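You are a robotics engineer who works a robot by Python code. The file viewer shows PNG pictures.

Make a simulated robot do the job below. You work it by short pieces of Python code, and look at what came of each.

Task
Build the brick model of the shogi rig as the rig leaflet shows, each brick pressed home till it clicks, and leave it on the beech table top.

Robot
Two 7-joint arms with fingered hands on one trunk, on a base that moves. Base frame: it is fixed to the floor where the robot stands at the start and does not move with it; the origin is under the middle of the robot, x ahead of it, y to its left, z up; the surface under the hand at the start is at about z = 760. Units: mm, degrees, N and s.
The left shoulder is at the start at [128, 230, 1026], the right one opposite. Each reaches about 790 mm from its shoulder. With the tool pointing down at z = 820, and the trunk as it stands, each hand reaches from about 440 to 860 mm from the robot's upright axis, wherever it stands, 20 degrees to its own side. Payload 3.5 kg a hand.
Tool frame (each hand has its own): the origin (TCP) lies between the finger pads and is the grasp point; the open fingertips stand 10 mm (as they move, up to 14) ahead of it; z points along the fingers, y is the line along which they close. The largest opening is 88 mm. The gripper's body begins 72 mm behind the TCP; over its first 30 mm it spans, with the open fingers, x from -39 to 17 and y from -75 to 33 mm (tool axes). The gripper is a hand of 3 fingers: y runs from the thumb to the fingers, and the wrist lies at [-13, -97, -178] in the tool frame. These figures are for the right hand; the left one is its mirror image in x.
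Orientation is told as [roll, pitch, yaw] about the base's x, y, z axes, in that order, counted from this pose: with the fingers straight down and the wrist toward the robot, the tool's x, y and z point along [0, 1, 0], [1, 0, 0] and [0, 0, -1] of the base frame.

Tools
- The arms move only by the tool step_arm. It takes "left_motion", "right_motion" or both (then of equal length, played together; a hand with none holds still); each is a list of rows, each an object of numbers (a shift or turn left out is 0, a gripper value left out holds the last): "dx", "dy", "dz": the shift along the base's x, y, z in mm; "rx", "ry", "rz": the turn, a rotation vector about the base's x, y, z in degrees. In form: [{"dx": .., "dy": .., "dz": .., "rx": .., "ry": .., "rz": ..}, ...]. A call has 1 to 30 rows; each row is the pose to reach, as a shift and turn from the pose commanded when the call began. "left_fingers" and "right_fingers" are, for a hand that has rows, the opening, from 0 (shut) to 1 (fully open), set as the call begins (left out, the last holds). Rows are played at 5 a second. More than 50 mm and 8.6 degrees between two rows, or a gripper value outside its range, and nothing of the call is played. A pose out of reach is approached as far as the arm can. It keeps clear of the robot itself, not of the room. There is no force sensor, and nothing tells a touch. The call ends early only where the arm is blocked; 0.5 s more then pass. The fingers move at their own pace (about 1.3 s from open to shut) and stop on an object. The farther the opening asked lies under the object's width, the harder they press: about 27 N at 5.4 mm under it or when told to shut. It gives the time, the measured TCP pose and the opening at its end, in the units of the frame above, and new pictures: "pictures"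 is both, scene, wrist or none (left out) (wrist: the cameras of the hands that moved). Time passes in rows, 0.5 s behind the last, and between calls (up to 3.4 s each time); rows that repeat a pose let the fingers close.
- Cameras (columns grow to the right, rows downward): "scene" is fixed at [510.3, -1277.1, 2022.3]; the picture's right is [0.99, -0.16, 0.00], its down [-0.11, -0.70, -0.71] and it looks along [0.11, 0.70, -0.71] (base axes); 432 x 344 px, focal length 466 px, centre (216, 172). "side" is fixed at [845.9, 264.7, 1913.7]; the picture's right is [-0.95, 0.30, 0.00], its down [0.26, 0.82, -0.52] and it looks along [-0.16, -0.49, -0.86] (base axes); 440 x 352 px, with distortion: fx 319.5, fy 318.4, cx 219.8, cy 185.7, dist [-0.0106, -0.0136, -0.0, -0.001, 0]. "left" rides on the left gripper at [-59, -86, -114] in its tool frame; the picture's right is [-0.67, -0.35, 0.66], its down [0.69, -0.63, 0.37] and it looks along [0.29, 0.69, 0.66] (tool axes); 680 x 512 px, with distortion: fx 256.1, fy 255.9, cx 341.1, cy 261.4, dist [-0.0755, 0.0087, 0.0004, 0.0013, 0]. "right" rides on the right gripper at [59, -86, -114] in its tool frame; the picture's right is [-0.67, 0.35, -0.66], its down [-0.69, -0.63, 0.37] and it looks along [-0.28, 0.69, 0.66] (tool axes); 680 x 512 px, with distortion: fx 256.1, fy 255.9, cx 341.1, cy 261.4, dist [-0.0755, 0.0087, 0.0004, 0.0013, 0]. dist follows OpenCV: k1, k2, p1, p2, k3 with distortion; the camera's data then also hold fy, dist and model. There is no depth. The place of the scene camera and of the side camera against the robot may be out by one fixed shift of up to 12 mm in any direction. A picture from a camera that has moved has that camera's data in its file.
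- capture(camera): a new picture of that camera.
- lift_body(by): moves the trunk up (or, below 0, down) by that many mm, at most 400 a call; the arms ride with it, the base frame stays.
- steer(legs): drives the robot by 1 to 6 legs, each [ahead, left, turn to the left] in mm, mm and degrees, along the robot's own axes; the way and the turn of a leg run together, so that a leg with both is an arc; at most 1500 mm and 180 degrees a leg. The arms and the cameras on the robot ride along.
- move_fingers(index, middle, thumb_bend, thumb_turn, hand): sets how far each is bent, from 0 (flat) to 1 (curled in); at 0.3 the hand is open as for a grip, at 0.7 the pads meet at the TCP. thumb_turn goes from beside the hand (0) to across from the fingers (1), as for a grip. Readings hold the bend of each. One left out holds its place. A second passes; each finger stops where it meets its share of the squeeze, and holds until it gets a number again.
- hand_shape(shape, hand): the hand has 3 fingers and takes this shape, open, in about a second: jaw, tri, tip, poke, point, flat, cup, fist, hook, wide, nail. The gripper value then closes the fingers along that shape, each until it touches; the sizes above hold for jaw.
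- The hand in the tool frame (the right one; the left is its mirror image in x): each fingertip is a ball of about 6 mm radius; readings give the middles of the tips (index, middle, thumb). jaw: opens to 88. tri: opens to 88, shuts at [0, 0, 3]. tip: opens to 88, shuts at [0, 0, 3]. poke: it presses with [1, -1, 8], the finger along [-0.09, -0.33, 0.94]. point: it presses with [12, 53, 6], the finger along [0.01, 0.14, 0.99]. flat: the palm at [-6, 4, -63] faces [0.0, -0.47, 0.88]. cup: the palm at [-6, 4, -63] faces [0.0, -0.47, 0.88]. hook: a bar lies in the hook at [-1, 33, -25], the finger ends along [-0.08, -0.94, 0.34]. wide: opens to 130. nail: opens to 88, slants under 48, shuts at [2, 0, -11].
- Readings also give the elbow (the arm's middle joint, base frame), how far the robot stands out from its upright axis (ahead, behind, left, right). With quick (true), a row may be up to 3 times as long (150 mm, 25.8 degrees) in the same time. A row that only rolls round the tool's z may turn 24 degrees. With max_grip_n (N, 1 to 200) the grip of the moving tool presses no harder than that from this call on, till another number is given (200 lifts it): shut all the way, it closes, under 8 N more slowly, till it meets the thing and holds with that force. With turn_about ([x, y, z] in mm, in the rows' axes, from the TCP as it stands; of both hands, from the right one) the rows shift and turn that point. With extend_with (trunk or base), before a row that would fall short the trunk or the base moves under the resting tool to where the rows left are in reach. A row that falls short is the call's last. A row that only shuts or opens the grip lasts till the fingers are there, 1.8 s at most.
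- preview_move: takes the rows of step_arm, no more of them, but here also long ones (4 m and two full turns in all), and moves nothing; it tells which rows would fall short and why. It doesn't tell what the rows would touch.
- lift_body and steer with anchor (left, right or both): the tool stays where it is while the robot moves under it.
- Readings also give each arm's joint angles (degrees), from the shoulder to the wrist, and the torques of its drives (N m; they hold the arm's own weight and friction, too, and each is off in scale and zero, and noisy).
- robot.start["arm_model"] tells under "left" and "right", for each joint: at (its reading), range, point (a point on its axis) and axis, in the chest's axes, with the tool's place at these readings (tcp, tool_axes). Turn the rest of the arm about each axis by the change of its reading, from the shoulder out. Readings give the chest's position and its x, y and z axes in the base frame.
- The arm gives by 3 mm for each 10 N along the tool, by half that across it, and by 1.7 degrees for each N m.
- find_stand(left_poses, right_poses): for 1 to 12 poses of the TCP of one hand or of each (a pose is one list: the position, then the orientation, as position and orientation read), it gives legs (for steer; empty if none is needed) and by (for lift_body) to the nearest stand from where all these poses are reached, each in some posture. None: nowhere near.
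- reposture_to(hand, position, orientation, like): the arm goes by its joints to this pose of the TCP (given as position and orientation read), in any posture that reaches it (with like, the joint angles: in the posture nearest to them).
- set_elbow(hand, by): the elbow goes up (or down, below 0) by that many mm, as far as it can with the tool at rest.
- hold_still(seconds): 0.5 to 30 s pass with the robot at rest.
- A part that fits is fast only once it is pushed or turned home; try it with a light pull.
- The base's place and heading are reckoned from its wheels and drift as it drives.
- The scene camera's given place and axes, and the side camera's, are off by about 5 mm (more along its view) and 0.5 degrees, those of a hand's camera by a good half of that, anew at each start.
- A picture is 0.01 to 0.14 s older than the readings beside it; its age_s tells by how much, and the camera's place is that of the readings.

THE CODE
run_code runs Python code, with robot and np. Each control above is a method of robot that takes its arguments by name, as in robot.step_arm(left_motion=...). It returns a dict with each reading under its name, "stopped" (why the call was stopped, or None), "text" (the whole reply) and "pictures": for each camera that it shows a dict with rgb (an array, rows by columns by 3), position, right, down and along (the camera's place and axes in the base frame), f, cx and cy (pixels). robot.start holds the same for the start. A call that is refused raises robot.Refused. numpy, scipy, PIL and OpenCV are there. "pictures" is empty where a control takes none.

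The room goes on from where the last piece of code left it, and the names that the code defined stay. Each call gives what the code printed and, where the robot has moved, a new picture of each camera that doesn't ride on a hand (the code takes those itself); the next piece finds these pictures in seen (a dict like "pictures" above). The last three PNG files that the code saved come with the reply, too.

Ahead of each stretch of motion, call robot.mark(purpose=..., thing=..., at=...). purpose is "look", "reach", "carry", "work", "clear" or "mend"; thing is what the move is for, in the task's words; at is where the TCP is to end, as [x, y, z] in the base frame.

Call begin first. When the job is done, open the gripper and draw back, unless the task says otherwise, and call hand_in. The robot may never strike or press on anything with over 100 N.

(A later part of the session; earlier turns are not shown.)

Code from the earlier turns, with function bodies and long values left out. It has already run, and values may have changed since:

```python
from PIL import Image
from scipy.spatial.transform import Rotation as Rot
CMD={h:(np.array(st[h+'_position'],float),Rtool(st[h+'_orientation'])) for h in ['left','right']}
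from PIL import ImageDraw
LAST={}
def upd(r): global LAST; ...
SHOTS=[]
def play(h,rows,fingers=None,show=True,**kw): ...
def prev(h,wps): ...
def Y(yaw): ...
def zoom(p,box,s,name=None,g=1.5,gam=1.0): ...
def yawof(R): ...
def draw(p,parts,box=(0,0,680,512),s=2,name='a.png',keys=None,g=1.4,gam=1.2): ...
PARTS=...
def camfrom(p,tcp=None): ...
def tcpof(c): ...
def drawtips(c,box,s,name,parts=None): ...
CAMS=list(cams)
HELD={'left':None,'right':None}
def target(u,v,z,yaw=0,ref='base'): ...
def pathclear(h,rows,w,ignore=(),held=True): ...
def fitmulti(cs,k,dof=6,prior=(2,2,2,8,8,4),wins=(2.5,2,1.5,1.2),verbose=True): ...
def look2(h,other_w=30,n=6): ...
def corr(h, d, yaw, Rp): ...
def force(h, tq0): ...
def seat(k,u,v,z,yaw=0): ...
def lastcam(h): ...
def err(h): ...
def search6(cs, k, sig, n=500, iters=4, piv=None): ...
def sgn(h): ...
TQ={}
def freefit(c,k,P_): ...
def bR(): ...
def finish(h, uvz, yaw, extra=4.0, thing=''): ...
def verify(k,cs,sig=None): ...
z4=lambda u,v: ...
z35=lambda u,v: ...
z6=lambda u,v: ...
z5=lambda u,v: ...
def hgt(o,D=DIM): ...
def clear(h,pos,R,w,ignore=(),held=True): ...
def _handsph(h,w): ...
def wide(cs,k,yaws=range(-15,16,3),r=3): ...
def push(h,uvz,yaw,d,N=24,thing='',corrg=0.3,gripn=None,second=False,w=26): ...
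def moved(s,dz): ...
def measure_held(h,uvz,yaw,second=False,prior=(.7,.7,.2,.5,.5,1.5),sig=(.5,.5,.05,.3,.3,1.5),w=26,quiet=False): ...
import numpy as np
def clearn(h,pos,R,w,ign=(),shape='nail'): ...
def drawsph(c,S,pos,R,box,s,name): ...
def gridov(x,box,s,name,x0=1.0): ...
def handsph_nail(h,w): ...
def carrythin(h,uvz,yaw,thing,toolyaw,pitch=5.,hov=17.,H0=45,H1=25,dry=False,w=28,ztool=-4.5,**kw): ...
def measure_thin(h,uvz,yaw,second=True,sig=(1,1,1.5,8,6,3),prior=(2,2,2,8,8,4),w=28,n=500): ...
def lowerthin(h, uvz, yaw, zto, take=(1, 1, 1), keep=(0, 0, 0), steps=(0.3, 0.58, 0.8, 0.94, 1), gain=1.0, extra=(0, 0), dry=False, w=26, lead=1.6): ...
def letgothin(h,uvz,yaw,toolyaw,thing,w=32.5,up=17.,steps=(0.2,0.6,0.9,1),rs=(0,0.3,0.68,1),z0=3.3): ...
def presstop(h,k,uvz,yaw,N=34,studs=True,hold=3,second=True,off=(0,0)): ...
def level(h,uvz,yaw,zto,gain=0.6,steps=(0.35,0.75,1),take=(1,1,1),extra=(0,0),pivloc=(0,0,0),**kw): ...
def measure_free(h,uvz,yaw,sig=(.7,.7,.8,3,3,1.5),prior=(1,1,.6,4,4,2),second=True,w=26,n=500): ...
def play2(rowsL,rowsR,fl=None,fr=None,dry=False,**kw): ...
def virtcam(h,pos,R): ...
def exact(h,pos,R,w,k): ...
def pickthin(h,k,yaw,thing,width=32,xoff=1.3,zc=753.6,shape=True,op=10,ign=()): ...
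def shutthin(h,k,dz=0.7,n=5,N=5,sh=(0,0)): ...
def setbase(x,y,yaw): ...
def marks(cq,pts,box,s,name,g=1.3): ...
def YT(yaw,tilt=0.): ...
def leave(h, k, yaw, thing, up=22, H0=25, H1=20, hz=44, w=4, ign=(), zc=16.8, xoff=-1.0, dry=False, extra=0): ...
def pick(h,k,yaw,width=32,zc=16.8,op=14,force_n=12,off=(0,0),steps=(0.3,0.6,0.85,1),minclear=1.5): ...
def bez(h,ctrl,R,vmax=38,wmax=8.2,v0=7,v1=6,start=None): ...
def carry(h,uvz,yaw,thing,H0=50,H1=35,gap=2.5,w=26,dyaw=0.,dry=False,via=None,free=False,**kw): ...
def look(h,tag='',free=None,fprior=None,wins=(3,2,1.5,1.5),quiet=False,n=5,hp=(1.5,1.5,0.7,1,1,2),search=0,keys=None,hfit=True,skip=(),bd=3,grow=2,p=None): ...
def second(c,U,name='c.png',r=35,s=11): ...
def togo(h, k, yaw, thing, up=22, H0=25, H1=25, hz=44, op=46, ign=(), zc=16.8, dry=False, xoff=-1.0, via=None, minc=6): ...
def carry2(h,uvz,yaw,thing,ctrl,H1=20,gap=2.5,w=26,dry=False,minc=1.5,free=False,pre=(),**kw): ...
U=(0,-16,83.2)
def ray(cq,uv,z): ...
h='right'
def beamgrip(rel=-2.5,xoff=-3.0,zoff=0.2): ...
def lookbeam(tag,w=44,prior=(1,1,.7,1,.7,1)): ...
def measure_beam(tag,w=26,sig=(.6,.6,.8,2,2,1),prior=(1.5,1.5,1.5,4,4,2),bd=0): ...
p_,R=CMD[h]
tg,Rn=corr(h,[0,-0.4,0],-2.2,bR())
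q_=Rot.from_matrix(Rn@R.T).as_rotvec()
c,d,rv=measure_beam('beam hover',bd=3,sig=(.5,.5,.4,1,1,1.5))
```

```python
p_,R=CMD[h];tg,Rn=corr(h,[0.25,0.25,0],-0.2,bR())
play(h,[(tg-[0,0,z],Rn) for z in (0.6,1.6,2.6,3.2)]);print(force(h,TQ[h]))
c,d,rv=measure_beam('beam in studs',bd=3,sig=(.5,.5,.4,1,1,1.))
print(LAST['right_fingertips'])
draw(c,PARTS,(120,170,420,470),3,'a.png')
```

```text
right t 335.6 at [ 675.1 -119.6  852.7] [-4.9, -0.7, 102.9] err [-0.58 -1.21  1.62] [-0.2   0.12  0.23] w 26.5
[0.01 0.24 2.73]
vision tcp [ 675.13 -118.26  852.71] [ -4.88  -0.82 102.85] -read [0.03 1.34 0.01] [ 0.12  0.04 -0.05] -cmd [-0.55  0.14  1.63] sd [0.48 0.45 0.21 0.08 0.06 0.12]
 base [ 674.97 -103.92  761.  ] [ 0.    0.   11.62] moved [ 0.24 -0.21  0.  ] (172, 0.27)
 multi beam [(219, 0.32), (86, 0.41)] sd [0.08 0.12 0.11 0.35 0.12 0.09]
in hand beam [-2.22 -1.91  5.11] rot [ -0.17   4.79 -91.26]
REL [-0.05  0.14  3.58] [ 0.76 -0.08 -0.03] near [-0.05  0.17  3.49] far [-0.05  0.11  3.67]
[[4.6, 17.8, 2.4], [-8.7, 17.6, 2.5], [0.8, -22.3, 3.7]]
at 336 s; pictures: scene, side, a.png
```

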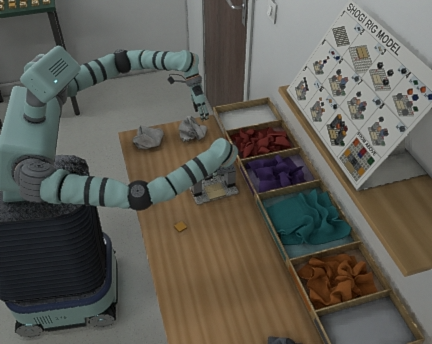

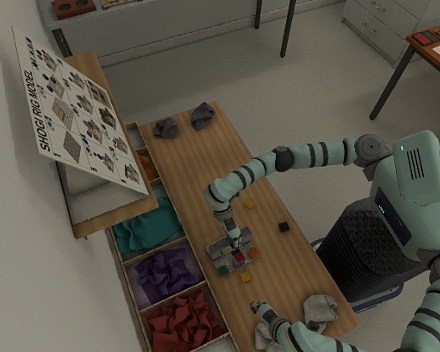

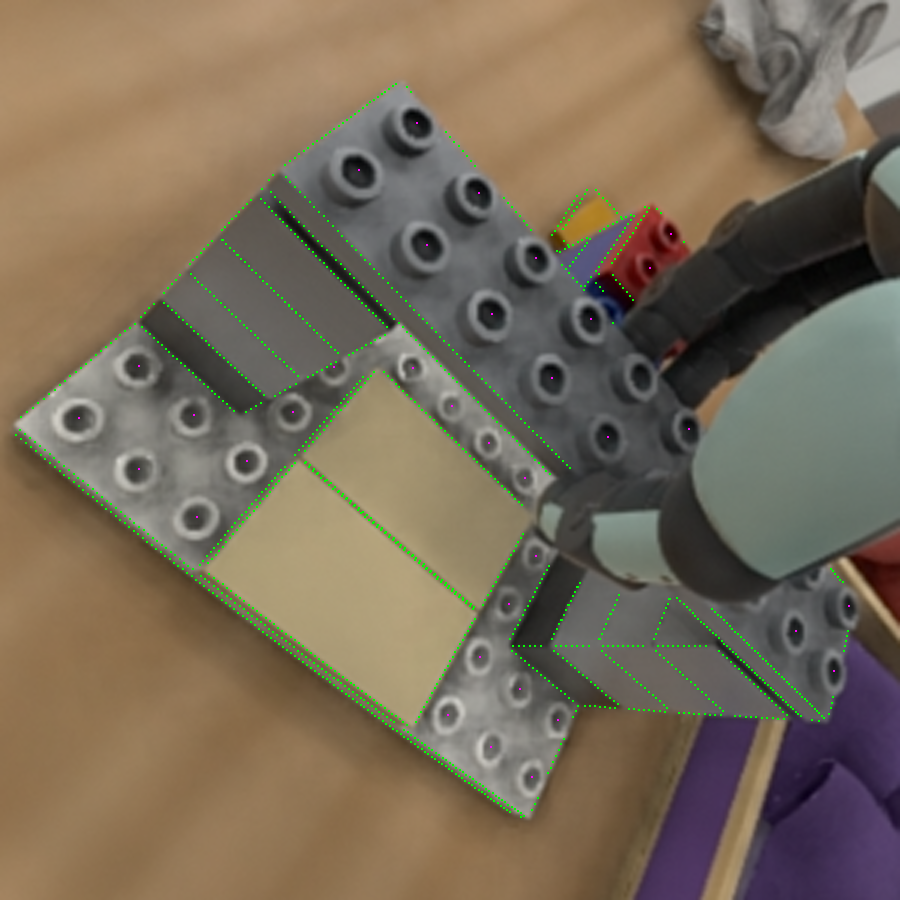

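```python
p_,R=CMD[h];tt,Rp=target(*U);yp=yawof(bR())+90
robot.mark(purpose='work',thing='grey 2x10 plate',at=[float(x) for x in target(-64,-16,83.2+3.6)[0]])
R1=YT(yp,-3)
play(h,[(p_+[0,0,1.0],R),(p_+[0,0,3],R),(p_+[0,0,12],R),(p_+[-2,0,22],R1),(p_+[-5,-1,27],R1)],fingers=46/88,max_grip_n=200)
HELD[h]=None;PARTS['beam'].update(t=tt+[0,0,3.5],R=Rp.copy(),on='base')
upd(robot.hand_shape(shape='nail',hand=h))
Rn=Y(yp);g=target(-64,-16,83.2)[0]-Rn@[1.8,-0.3,0]+[0,0,15]
play(h,bez(h,[g+[18,4,22],g+[0,0,8],g],Rn,v0=8,v1=3,vmax=16),fingers=0)
def checkbeam(tag,z0=None):
    c=look(h,tag,skip=('beam','yelB'),grow=4);q=look2(h,8);tt,Rp=target(*U);o=PARTS['beam']
    search6([c,q],'beam',(.2,.2,1.,.7,.8,.2),n=400,iters=3);fitmulti([c,q],'beam',prior=(.5,.5,2,2,2,1),wins=(2,1.5,1.2));B=bR();o=PARTS['beam']
    ends=[B.T@(o['t']+o['R']@[s*64,0,0]-tt)-[s*64,0,0] for s in(-1,1)]
    print('near',ends[0],'far',ends[1],B.T@Rot.from_matrix(o['R']@Rp.T).as_rotvec(degrees=True));c['second']=q;return c
c=checkbeam('over near end');print(LAST['right_fingertips'])
drawtips(c,(230,200,480,450),4,'a.png');draw(c['second'],PARTS,(240,30,420,210),5,'b.png')
```

```text
right t 336.9 at [ 671.5 -119.   879.1] [-2.9, 0.0, 101.5] err [0.82 0.39 1.02] [-0.02  0.1  -0.12] w 44.1
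right t 339.5 at [ 616.6 -132.1  860. ] [0.0, -0.2, 101.7] err [-0.61 -0.28  0.8 ] [0.2  0.04 0.08] w 36.7
vision tcp [ 616.24 -132.38  859.91] [  0.01  -0.26 101.67] -read [-0.36 -0.28 -0.09] [ 0.06  0.03 -0.03] -cmd [-0.97 -0.56  0.71] sd [0.31 0.33 0.2  0.07 0.05 0.07]
 base [ 674.9 -103.8  761. ] [ 0.    0.   11.65] moved [-0.08  0.12  0.  ] (207, 0.42)
 multi beam [(157, 0.18), (117, 0.34)] sd [0.09 0.12 0.11 0.42 0.12 0.08]
near [0.24 0.16 3.52] far [0.24 0.3  3.45] [0.92 0.03 0.06]
[[0.9, 22.0, -10.1], [-6.9, -3.4, -39.3], [-0.3, -25.8, -10.2]]
at 341 s; pictures: scene, side, a.png, b.png
```

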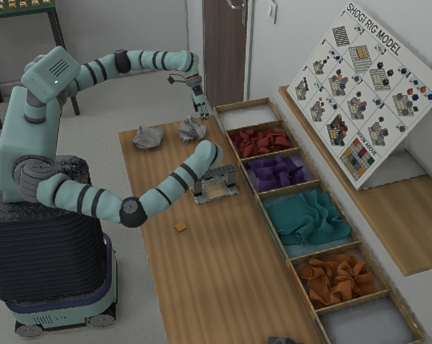

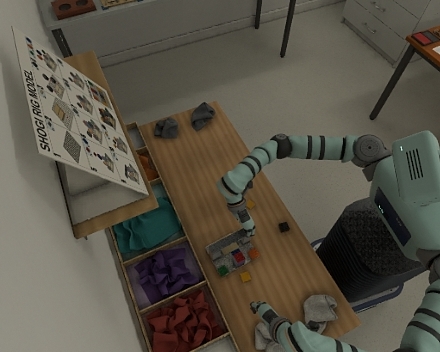

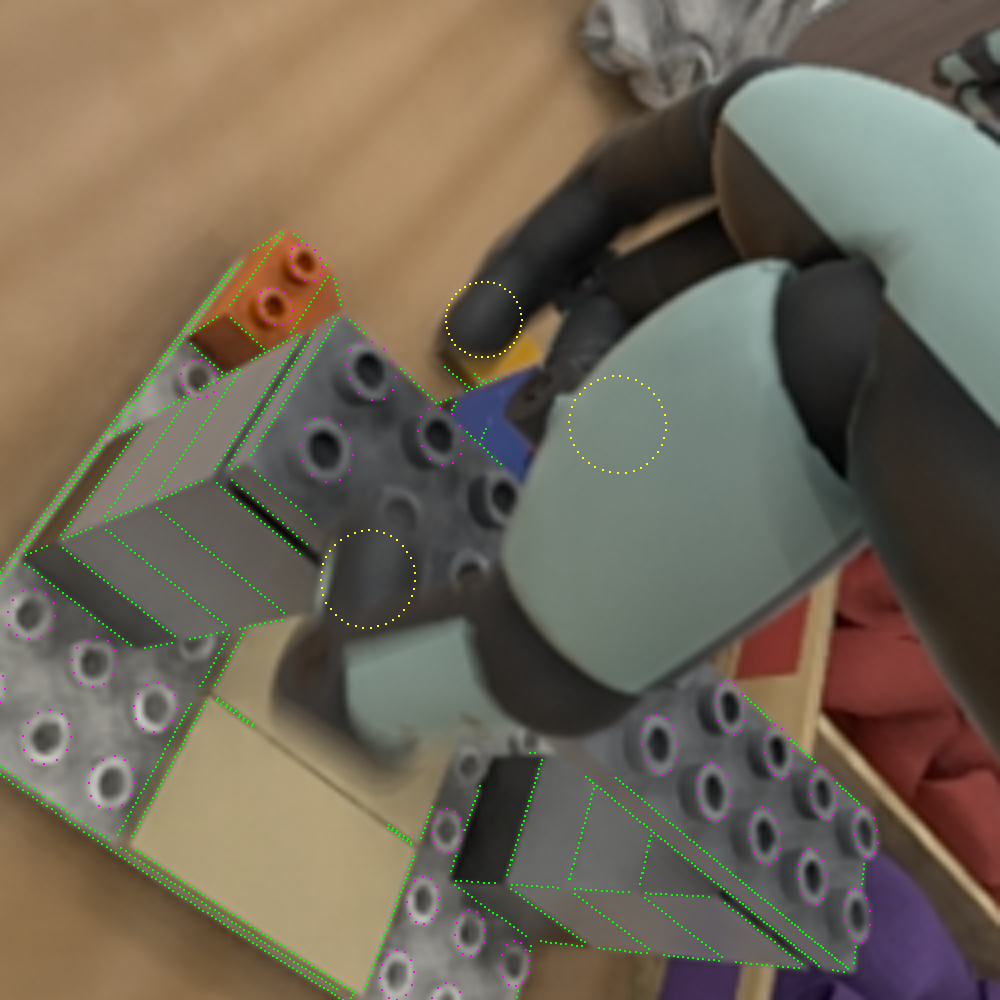

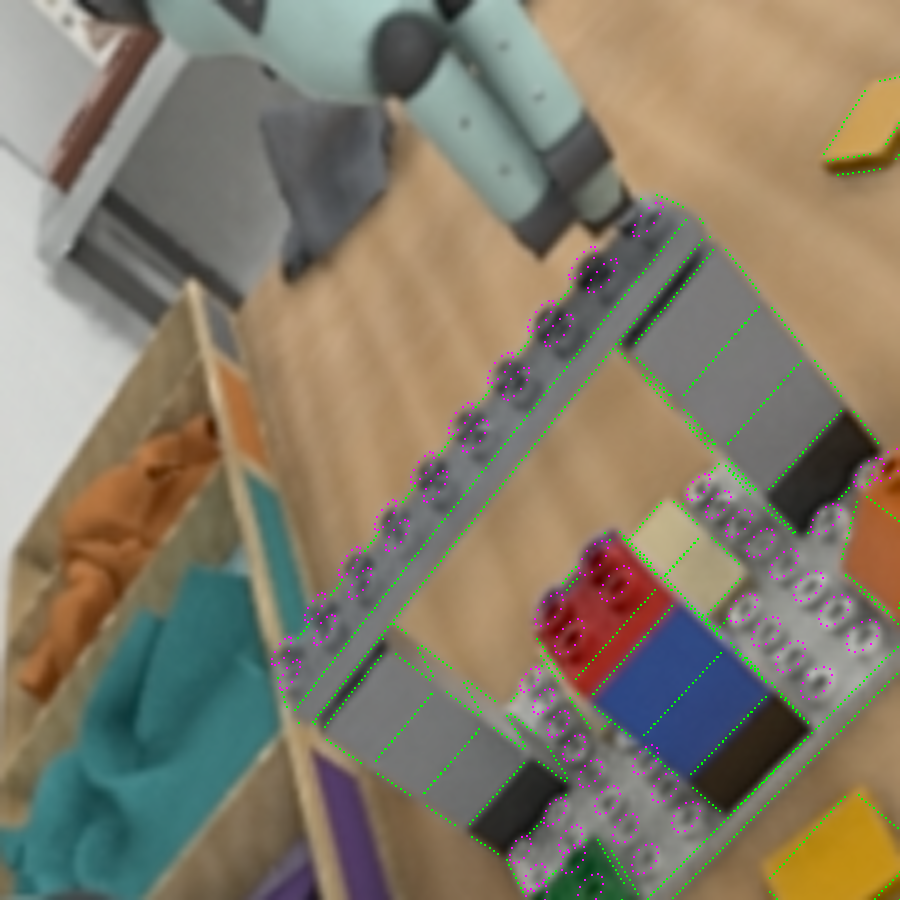

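```python
def pressat(h,uv,ztop,N,R=None,first=None):
    p_,R0_=CMD[h];R=R0_ if R is None else R;e=tcpof(lastcam(h))[0]-p_
    g=target(uv[0],uv[1],0)[0]-R@[2.2*sgn(h),-0.3,0]-np.r_[e[:2]*0.5,0]
    zh=761+ztop-7.2;zc=zh-0.33*N;TQ[h]=np.array(LAST[h+'_joint torques'])
    z1=min(p_[2]-1,zh+5)
    play(h,[(np.r_[g[:2],z],R) for z in (z1,z1+(zc-z1)*0.3,z1+(zc-z1)*0.62,z1+(zc-z1)*0.88,zc)]);print('home tcp',zh,'F',force(h,TQ[h]),LAST[h+'_fingertips'])
pressat(h,(-64,-16),83.2+6.4+3.2,33)
c=checkbeam('near end pressed')
drawtips(c,(230,200,480,450),4,'a.png');draw(c['second'],PARTS,(240,30,420,210),5,'b.png')
```

```text
right t 342.2 at [ 615.  -130.8  847.7] [0.0, -0.3, 101.6] err [-3.03  0.58 11.99] [ 0.29  0.06 -0.02] w 0.0
home tcp 846.5999999999999 F [ 2.23  1.09 36.11] [[4.1, 2.0, -12.2], [-7.6, -3.3, -46.3], [2.2, -6.3, -12.7]]
vision tcp [ 615.76 -130.51  847.5 ] [ -0.03  -0.32 101.57] -read [ 0.76  0.29 -0.2 ] [ 0.02 -0.02 -0.03] -cmd [-2.26  0.87 11.79] sd [0.36 0.36 0.24 0.09 0.06 0.08]
 base [ 674.9 -104.   761. ] [ 0.   0.  11.6] moved [ 0.01 -0.2   0.  ] (202, 0.3)
 multi beam [(141, 0.2), (105, 0.31)] sd [0.12 0.14 0.11 0.43 0.13 0.11]
near [0.15 0.14 0.32] far [0.1  0.   3.97] [ 0.28 -1.63 -0.06]
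at 342 s; pictures: scene, side, a.png, b.png
```

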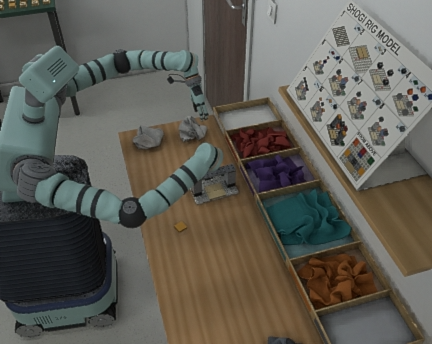

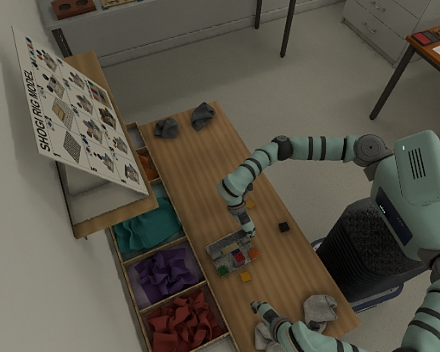

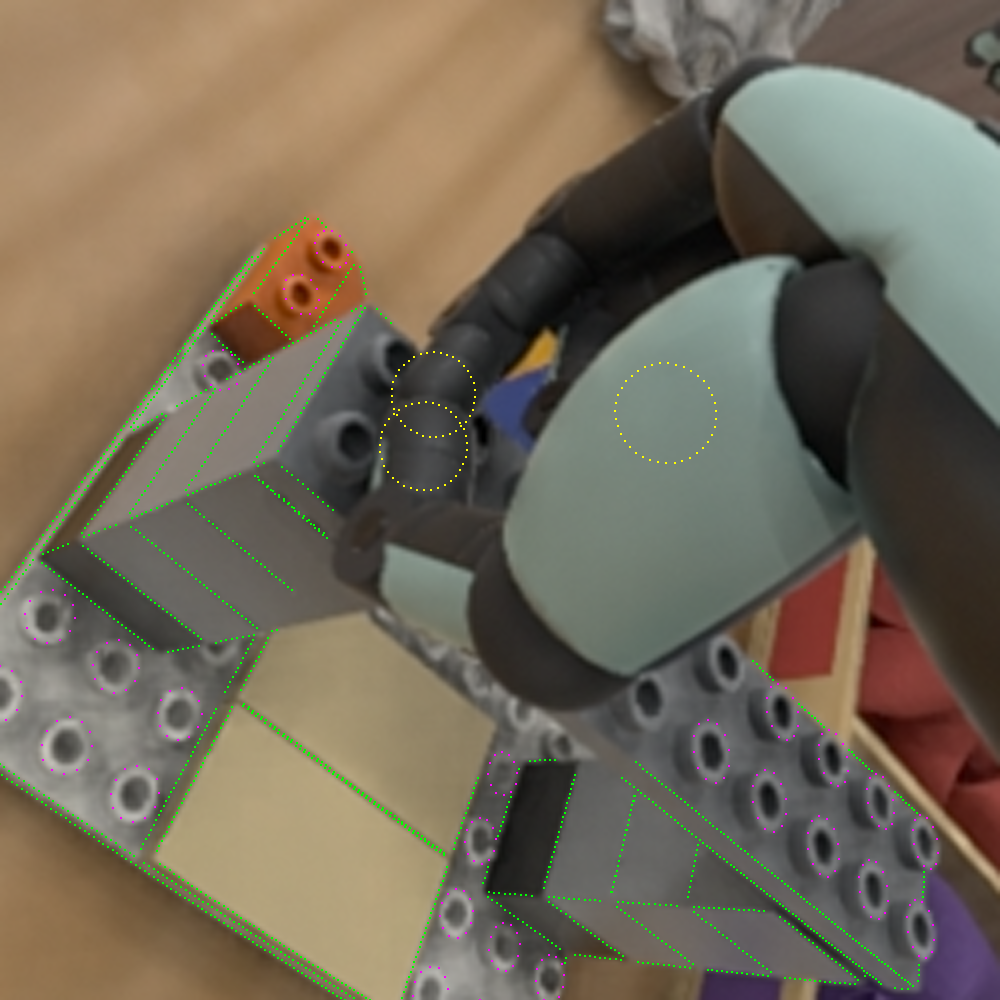

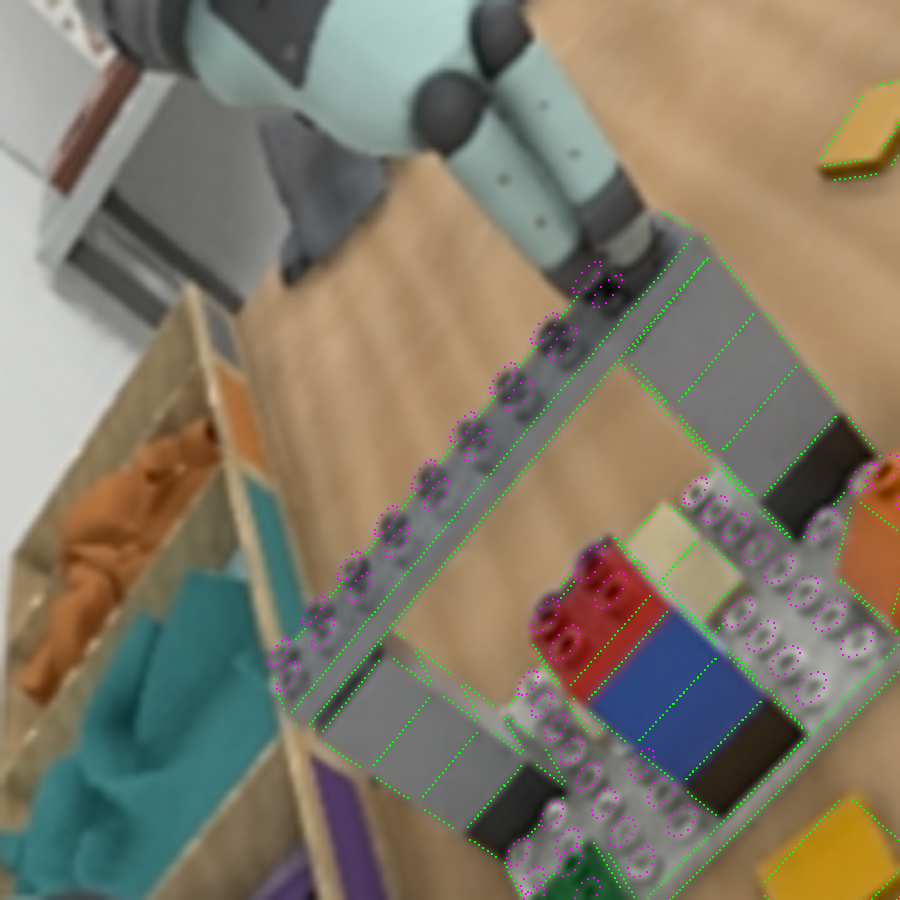

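```python
p_,R=CMD[h];z=tcpof(lastcam(h))[0][2];Rn=Y(yawof(bR()));g=target(64,-16,83.2)[0]-Rn@[2.2,-0.3,0]+[0,0,15]
st0=(np.r_[p_[:2],z+12],R)
rows=[(np.r_[p_[:2],(p_[2]+z)/2],R),(np.r_[p_[:2],z+2],R),st0]+bez(h,[st0[0]+[0,0,14],g+[-5,0,14],g],Rn,start=st0,v0=8,v1=4,vmax=20)
print(pathclear(h,rows[2:],2),prev(h,rows),len(rows))
robot.mark(purpose='work',thing='grey 2x10 plate',at=[float(x) for x in g-[0,0,12]])
play(h,rows)
c=look(h,'over far end',skip=('beam','yelB'),grow=4)
pressat(h,(64,-16),83.2+6.4+3.2,36)
c=checkbeam('far end pressed')
drawtips(c,(130,200,480,512),3,'a.png');zoom(c['second'],(240,30,420,210),5,'b.png')
```

```text
[(9.1, 'beam'), (12.3, 'beam'), (15.3, 'beam'), (16.8, 'beam'), (17.6, 'beam'), (18.0, 'beam'), (18.0, 'beam'), (17.7, 'beam'), (17.1, 'beam'), (16.3, 'beam'), (15.0, 'beam'), (13.2, 'beam'), (10.4, 'beam'), (7.2, 'beam'), (5.4, 'beam')] every row is in reach 17
right t 346.1 at [ 741.7 -109.2  859.9] [0.0, -0.1, 11.6] err [ 0.15 -0.3   0.7 ] [ 0.02 -0.1   0.  ] w 0.0
vision tcp [ 741.57 -109.22  860.01] [-0.02 -0.07 11.6 ] -read [-0.13 -0.02  0.11] [-0.03  0.03 -0.  ] -cmd [ 0.02 -0.32  0.81] sd [0.9  0.9  0.12 0.05 0.05 0.15]
 base [ 676.17 -104.18  761.  ] [ 0.    0.   11.77] moved [ 1.27 -0.19  0.  ] (94, 0.3)
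right t 347.6 at [ 741.8 -108.2  846.7] [0.3, -0.5, 11.5] err [-1.02  0.52 11.98] [ 0.39 -0.43 -0.1 ] w 0.0
home tcp 846.5999999999999 F [ 0.12  0.95 31.88] [[4.0, 1.9, -11.5], [-7.3, -2.6, -48.6], [3.0, -6.1, -12.3]]
vision tcp [ 741.66 -108.21  846.65] [ 0.25 -0.41 11.5 ] -read [-0.14 -0.01 -0.05] [-0.07  0.07  0.  ] -cmd [-1.16  0.51 11.93] sd [0.9  0.9  0.11 0.05 0.05 0.15]
 base [ 676.64 -103.67  761.  ] [ 0.    0.   11.84] moved [0.47 0.51 0.  ] (97, 0.33)
 multi beam [(253, 0.19), (100, 0.4)] sd [0.11 0.08 0.15 0.3  0.23 0.1 ]
near [-0.24 -0.01  0.29] far [-0.24  0.03 -0.24] [0.74 0.24 0.02]
at 348 s; pictures: scene, side, a.png, b.png
```

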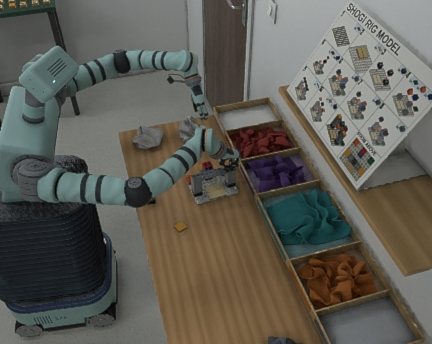

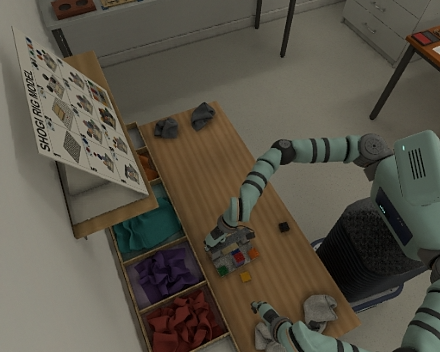

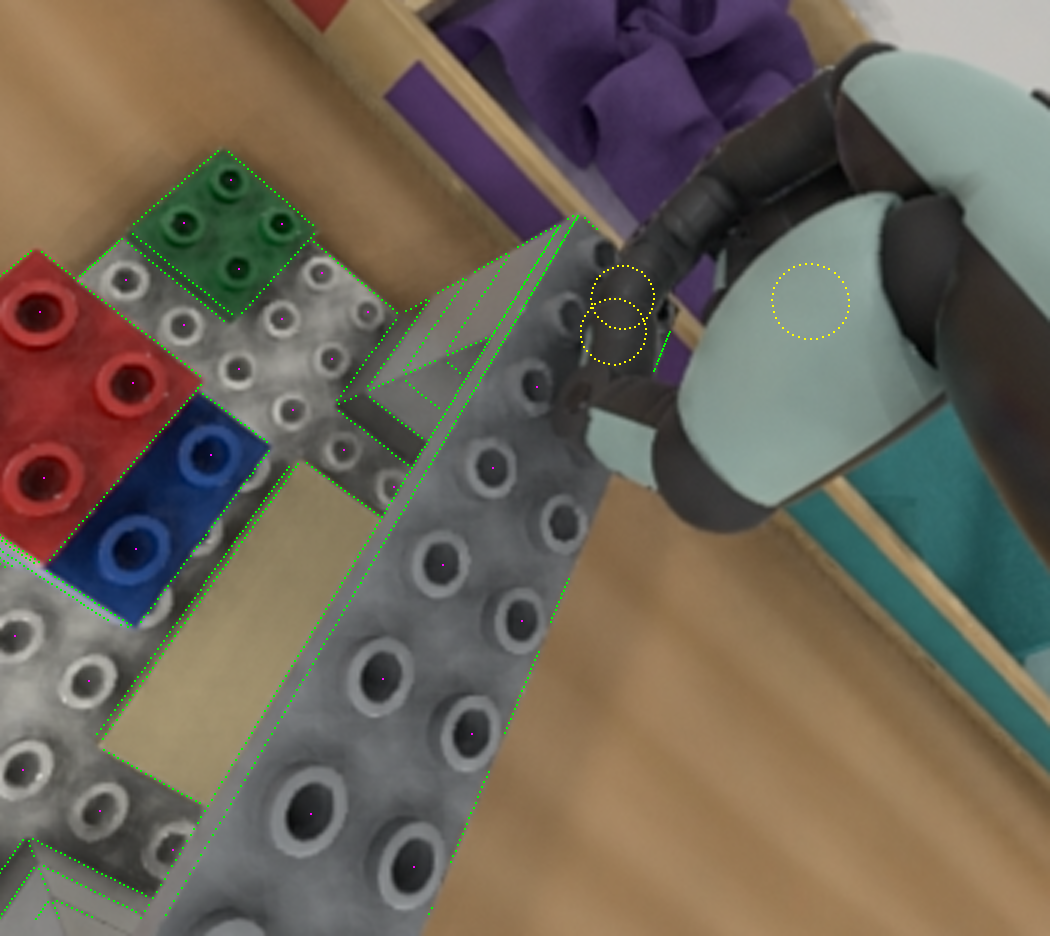

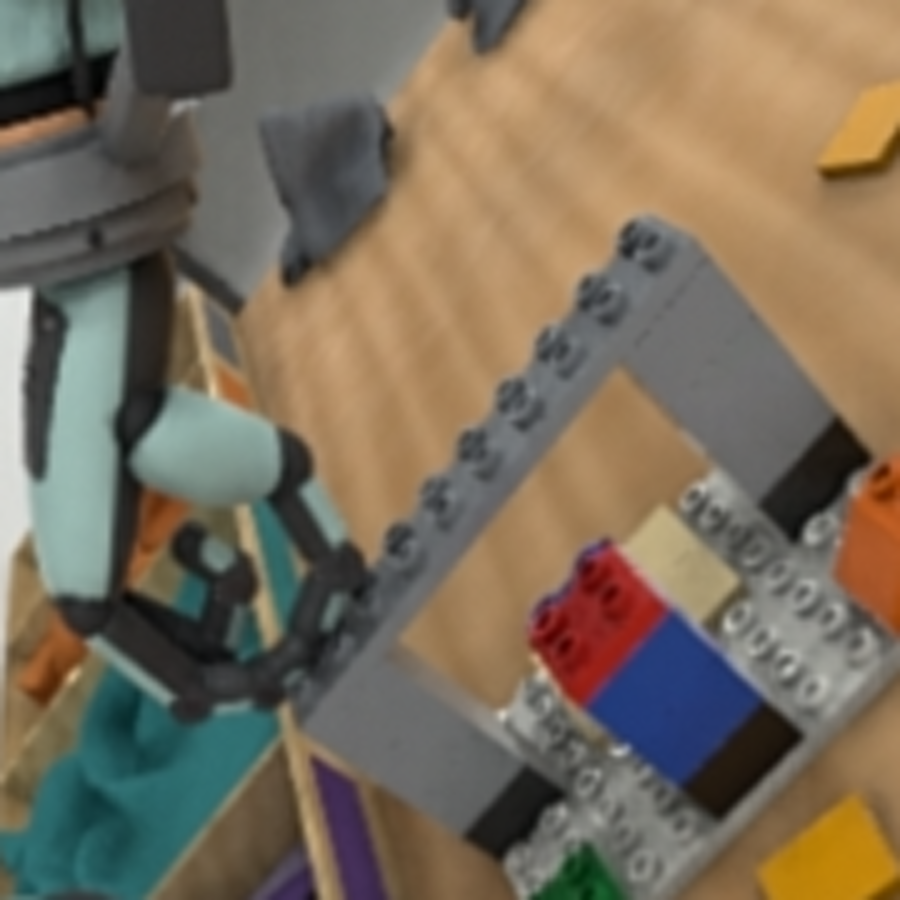

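```python
setbase(675.0,-103.9,11.68);seat('beam',*U)
p_,R=CMD[h];z=tcpof(lastcam(h))[0][2];g=target(-62,-16,83.2)[0]-R@[2.2,-0.3,0]+[0,0,11]
st0=(np.r_[p_[:2],z+9],R)
rows=[(np.r_[p_[:2],(p_[2]+z)/2],R),(np.r_[p_[:2],z+2],R),st0]+bez(h,[st0[0]+[0,0,14],g+[4,0,14],g],R,start=st0,v0=12,v1=5,vmax=36)
print(pathclear(h,rows[2:],2),prev(h,rows),len(rows))
robot.mark(purpose='work',thing='grey 2x10 plate',at=[float(x) for x in g-[0,0,8]])
play(h,rows)
PARTS['yelB']['t']=np.array([654.,0,761.])
c=look(h,'over near end',skip=('yelB',),grow=4)
pressat(h,(-62,-16),83.2+6.4+3.2,38)
c=checkbeam('near end pressed again')
zoom(c,(180,200,400,420),4,'a.png');zoom(c['second'],(240,30,420,210),5,'b.png')
```

```text
[(5.6, 'beam'), (11.4, 'beam'), (14.6, 'beam'), (15.9, 'beam'), (14.8, 'beam'), (12.2, 'beam'), (8.4, 'beam'), (5.2, 'beam')] every row is in reach 10
right t 350.1 at [ 618.  -132.8  856. ] [0.1, -0.1, 11.7] err [-0.26  1.42  0.8 ] [ 0.12 -0.08  0.1 ] w 0.0
vision tcp [ 615.59 -133.66  855.25] [-0.   -0.12 11.59] -read [-2.41 -0.86 -0.75] [-0.1  -0.04 -0.11] -cmd [-2.67  0.56  0.05] sd [0.49 0.55 0.22 0.08 0.07 0.13]
 base [ 675.61 -103.78  761.  ] [ 0.    0.   11.95] moved [0.61 0.12 0.  ] (124, 0.35)
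right t 353.8 at [ 620.3 -134.7  846.5] [0.3, -0.6, 11.3] err [-0.03 -0.06 12.44] [ 0.41 -0.53 -0.3 ] w 0.0
home tcp 846.5999999999999 F [ 7.58  1.69 32.93] [[4.2, 1.1, -10.6], [-7.3, -2.6, -48.6], [1.8, -5.6, -11.8]]
vision tcp [ 620.42 -134.73  846.38] [ 0.2  -0.68 11.31] -read [ 0.12 -0.03 -0.12] [-0.08 -0.1   0.01] -cmd [ 0.09 -0.09 12.32] sd [0.9  0.9  0.24 0.09 0.09 0.15]
 base [ 676.96 -103.75  761.  ] [ 0.    0.   11.78] moved [1.36 0.03 0.  ] (137, 0.33)
 multi beam [(135, 0.16), (94, 0.42)] sd [0.22 0.13 0.18 0.58 0.17 0.13]
near [-0.11  0.01 -0.26] far [-0.11  0.   -0.07] [ 0.61 -0.09 -0.  ]
at 354 s; pictures: scene, side, a.png, b.png
```

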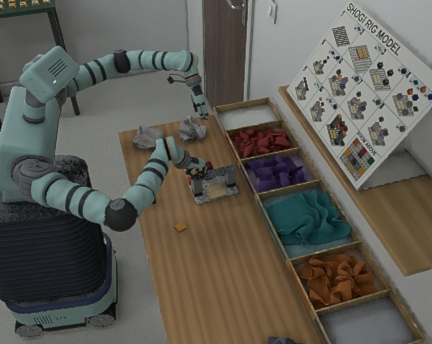

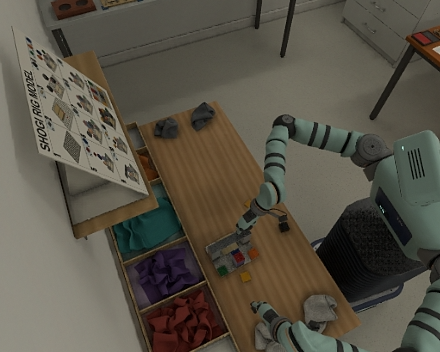

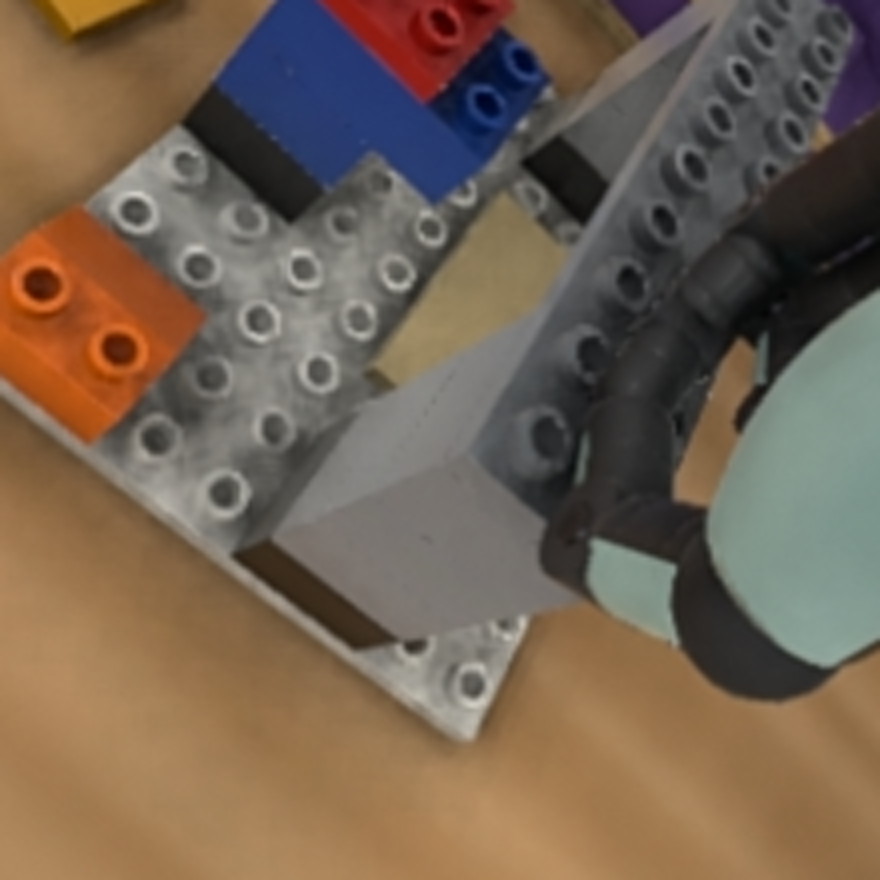

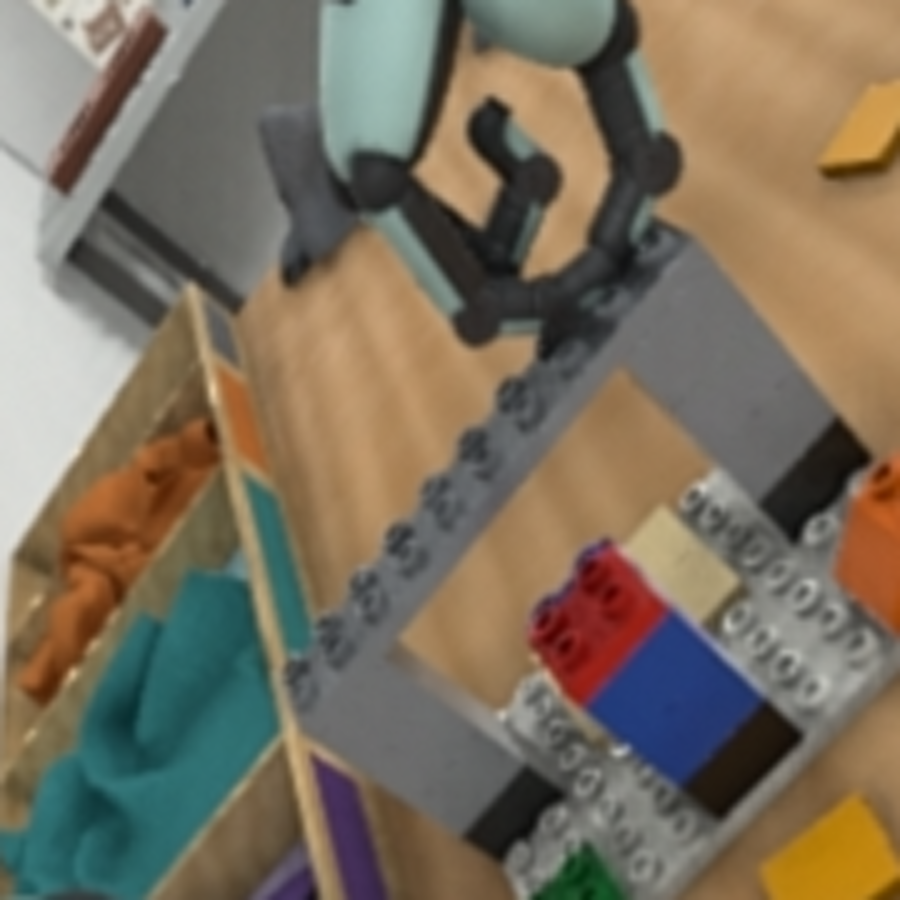

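```python
seat('beam',*U)
tags=['nail closed','lift tanA 3','hover tanA b','tanB closed','hover tanB','tanB on studs','green closed','green hover','beam closed']
ims=[]
for t_ in tags:
    x=[x for x in CAMS if x.get('tag')==t_][0];im=zoom(x,(270,240,390,360),3,None,1.5);ImageDraw.Draw(im).text((4,4),t_+' %.1f'%np.linalg.norm(np.array(x['tips'][0])-x['tips'][2]),fill=(0,255,255));ims.append(im)
W=Image.new('RGB',(1080,1080))
for i,im in enumerate(ims): W.paste(im,((i%3)*360,(i//3)*360))
W.save('a.png')
ims=[]
for i in (27,32,34,52):
    x=camfrom(SHOTS[i]);print(SHOTS[i]['tag'])
```

```text
see grip
see grip
second
second
at 354 s; pictures: a.png
```

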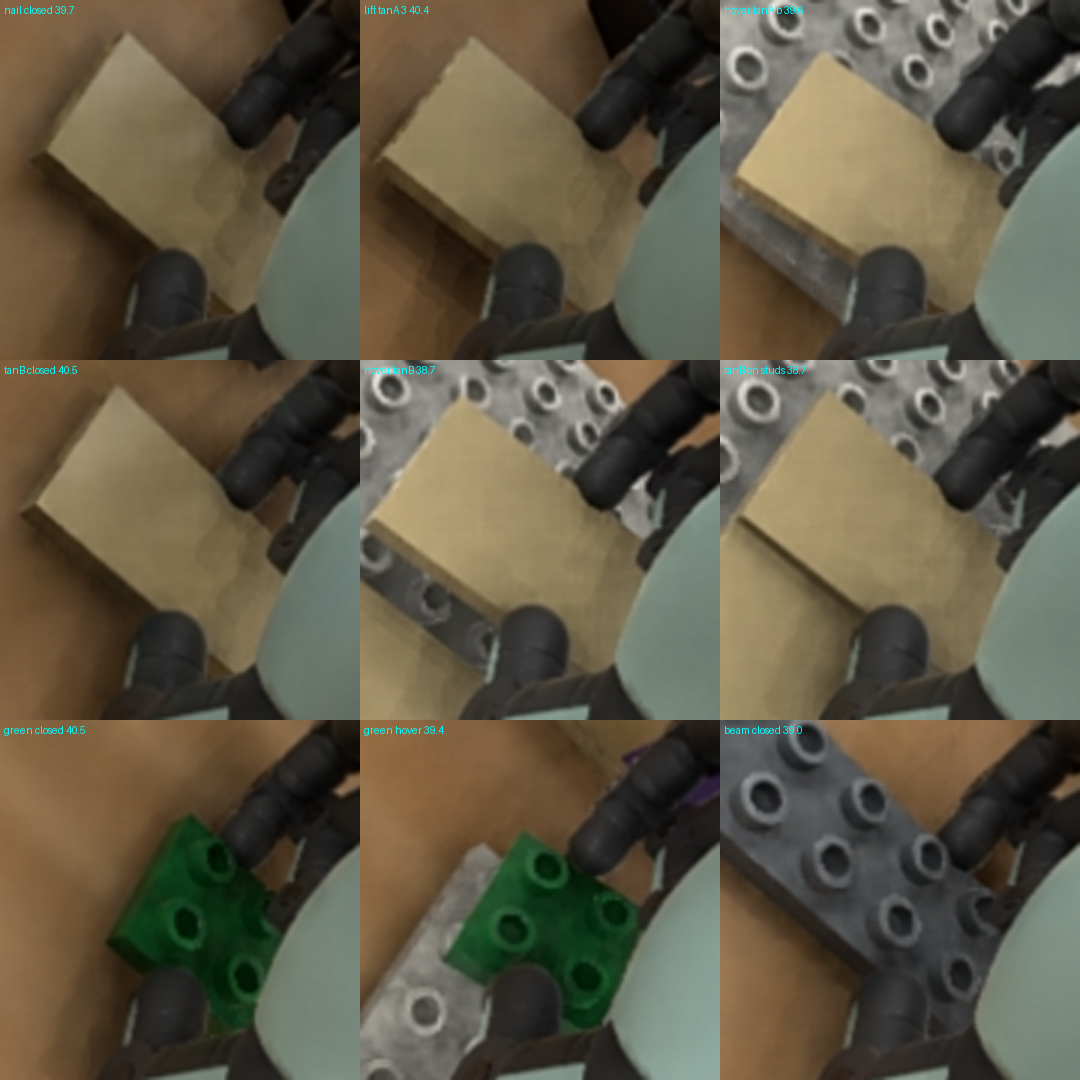

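```python
import inspect
setbase(675.0,-103.9,11.68)
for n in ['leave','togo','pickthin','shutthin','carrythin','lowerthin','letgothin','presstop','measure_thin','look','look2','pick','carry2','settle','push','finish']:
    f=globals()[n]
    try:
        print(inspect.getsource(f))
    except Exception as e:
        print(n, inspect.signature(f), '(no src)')
for k,v in PARTS.items(): print(k,{a:(np.round(b,1).tolist() if isinstance(b,(np.ndarray,float)) else b) for a,b in v.items() if a not in ('R',)})
```

```text
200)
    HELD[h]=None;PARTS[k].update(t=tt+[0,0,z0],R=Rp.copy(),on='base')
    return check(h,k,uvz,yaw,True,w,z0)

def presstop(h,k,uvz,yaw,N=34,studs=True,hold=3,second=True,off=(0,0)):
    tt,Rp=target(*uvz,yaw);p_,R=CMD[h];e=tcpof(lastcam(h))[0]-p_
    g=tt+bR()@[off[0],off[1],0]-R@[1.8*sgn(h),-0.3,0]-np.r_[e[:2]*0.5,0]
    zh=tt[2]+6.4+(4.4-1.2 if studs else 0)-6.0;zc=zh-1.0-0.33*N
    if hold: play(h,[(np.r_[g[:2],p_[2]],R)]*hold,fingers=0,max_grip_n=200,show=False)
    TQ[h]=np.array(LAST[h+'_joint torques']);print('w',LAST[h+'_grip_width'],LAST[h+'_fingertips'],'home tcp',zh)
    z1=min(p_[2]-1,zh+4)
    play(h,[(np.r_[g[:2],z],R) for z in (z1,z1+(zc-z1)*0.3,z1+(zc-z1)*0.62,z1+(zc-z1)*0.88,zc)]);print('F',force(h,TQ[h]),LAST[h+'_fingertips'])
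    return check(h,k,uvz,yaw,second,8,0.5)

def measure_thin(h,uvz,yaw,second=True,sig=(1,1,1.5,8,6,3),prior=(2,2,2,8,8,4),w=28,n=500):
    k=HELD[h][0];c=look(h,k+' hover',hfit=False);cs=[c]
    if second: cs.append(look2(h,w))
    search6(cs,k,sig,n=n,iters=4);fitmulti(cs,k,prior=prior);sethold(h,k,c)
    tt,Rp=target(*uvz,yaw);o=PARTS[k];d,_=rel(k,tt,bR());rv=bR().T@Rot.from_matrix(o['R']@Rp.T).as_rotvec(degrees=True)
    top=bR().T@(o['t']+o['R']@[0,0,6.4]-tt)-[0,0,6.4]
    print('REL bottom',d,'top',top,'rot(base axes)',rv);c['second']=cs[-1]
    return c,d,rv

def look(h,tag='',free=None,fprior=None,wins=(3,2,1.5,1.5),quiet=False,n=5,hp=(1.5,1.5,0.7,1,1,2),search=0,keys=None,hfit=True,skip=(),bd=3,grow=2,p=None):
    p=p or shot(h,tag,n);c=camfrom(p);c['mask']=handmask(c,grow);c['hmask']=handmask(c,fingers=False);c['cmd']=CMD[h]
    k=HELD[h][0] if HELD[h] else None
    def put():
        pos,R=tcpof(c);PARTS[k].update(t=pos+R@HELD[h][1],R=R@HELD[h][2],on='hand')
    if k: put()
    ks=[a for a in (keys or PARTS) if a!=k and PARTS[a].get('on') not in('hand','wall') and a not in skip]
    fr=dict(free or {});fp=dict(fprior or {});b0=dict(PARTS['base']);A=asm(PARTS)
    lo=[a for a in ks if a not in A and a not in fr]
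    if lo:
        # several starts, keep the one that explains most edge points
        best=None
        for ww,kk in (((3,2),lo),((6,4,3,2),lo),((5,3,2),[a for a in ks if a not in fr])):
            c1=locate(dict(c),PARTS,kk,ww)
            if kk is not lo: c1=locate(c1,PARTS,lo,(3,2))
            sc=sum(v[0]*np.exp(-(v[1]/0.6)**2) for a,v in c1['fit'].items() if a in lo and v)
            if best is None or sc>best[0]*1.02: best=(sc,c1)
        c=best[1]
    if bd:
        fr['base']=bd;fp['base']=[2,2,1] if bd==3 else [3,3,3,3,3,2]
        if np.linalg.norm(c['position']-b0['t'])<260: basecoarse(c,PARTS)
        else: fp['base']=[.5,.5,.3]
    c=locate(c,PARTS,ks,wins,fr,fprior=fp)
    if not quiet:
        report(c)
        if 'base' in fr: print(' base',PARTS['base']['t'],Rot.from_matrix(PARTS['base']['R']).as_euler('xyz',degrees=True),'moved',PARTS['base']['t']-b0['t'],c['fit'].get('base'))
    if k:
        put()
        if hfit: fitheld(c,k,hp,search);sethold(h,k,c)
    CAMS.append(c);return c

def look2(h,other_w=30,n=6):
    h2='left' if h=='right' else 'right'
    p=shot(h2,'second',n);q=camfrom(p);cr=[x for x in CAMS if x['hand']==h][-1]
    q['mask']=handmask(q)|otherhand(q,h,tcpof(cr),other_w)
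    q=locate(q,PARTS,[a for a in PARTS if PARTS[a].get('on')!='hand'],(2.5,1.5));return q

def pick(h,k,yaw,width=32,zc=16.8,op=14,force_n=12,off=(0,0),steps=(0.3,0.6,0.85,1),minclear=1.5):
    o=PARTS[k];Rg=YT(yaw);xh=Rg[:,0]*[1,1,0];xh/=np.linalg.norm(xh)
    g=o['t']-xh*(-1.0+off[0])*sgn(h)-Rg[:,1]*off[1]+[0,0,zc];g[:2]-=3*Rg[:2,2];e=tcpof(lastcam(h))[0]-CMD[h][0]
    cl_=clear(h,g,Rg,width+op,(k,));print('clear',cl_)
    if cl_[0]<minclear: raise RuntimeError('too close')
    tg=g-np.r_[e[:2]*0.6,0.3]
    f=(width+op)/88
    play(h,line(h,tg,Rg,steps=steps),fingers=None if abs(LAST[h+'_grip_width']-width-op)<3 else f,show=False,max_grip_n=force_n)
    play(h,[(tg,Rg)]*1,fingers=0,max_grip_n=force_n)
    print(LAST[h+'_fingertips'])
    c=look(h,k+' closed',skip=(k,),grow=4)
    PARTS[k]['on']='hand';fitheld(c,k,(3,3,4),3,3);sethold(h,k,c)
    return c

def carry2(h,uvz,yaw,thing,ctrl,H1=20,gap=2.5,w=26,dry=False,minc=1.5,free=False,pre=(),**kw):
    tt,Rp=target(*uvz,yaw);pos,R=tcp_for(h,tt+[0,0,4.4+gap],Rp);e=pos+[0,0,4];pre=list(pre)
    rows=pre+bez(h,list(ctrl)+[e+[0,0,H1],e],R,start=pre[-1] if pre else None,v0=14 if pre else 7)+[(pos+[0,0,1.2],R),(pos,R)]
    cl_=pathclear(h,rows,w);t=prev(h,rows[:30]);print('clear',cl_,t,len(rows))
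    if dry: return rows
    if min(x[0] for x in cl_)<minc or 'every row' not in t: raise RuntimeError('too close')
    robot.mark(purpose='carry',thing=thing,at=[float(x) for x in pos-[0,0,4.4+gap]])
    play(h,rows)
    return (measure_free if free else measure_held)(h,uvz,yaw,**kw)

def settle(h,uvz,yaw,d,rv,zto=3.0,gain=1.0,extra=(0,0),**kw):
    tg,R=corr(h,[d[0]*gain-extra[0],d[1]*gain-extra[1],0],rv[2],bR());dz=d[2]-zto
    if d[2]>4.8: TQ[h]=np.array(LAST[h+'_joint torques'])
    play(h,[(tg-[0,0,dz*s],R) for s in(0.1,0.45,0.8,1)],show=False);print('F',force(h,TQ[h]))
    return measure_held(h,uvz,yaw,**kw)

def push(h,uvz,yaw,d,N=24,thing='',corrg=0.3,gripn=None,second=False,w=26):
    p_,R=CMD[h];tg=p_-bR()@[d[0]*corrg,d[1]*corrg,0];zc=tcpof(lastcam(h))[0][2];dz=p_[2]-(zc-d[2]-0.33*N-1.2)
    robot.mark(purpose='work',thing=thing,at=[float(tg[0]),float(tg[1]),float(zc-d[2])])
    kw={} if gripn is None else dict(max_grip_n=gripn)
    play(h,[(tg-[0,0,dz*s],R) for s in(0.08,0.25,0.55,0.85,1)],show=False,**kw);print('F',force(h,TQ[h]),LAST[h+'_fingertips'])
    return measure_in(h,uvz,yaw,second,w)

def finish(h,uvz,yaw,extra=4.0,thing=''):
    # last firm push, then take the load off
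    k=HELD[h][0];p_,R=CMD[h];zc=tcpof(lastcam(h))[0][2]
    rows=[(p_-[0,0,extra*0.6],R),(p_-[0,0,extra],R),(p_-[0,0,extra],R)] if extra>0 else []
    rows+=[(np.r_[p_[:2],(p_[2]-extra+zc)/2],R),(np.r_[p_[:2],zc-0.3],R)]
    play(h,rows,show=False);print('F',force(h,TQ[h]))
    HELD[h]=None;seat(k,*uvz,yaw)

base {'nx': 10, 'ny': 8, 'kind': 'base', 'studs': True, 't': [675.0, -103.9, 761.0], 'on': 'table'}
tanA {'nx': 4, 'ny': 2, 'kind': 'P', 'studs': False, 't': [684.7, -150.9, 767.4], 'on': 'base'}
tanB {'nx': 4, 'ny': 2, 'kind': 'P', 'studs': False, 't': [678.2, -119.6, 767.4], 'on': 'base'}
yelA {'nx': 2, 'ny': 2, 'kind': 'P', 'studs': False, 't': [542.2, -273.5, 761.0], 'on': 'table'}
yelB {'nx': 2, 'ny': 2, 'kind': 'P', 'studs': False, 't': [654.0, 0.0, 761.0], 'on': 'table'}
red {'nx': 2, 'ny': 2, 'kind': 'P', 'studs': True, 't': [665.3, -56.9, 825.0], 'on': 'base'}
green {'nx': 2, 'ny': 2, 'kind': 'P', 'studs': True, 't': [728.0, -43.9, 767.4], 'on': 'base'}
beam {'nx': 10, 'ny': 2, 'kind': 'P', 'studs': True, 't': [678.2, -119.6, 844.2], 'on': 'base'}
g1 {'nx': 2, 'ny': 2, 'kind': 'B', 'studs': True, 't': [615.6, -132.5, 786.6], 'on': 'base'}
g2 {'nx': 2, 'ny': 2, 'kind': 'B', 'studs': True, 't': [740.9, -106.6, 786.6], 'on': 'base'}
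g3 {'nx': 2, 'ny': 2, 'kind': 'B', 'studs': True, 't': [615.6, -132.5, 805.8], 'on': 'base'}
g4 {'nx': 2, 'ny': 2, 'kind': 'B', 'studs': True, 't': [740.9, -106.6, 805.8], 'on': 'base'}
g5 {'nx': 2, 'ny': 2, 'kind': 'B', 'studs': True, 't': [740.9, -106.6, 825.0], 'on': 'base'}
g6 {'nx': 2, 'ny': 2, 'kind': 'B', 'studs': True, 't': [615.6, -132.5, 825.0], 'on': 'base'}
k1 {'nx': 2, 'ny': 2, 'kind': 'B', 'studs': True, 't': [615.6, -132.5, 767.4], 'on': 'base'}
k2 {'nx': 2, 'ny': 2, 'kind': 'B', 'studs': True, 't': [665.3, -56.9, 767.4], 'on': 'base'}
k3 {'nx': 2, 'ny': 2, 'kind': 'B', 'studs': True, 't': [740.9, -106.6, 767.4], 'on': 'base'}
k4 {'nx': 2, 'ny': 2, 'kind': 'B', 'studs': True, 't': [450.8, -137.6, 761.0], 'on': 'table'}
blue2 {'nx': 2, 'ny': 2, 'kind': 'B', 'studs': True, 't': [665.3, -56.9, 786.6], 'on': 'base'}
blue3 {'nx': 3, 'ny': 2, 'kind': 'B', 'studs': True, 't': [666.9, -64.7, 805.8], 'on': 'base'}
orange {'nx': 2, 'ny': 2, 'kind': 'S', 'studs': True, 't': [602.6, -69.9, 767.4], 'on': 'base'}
at 354 s; pictures: none, as the robot has not moved
```

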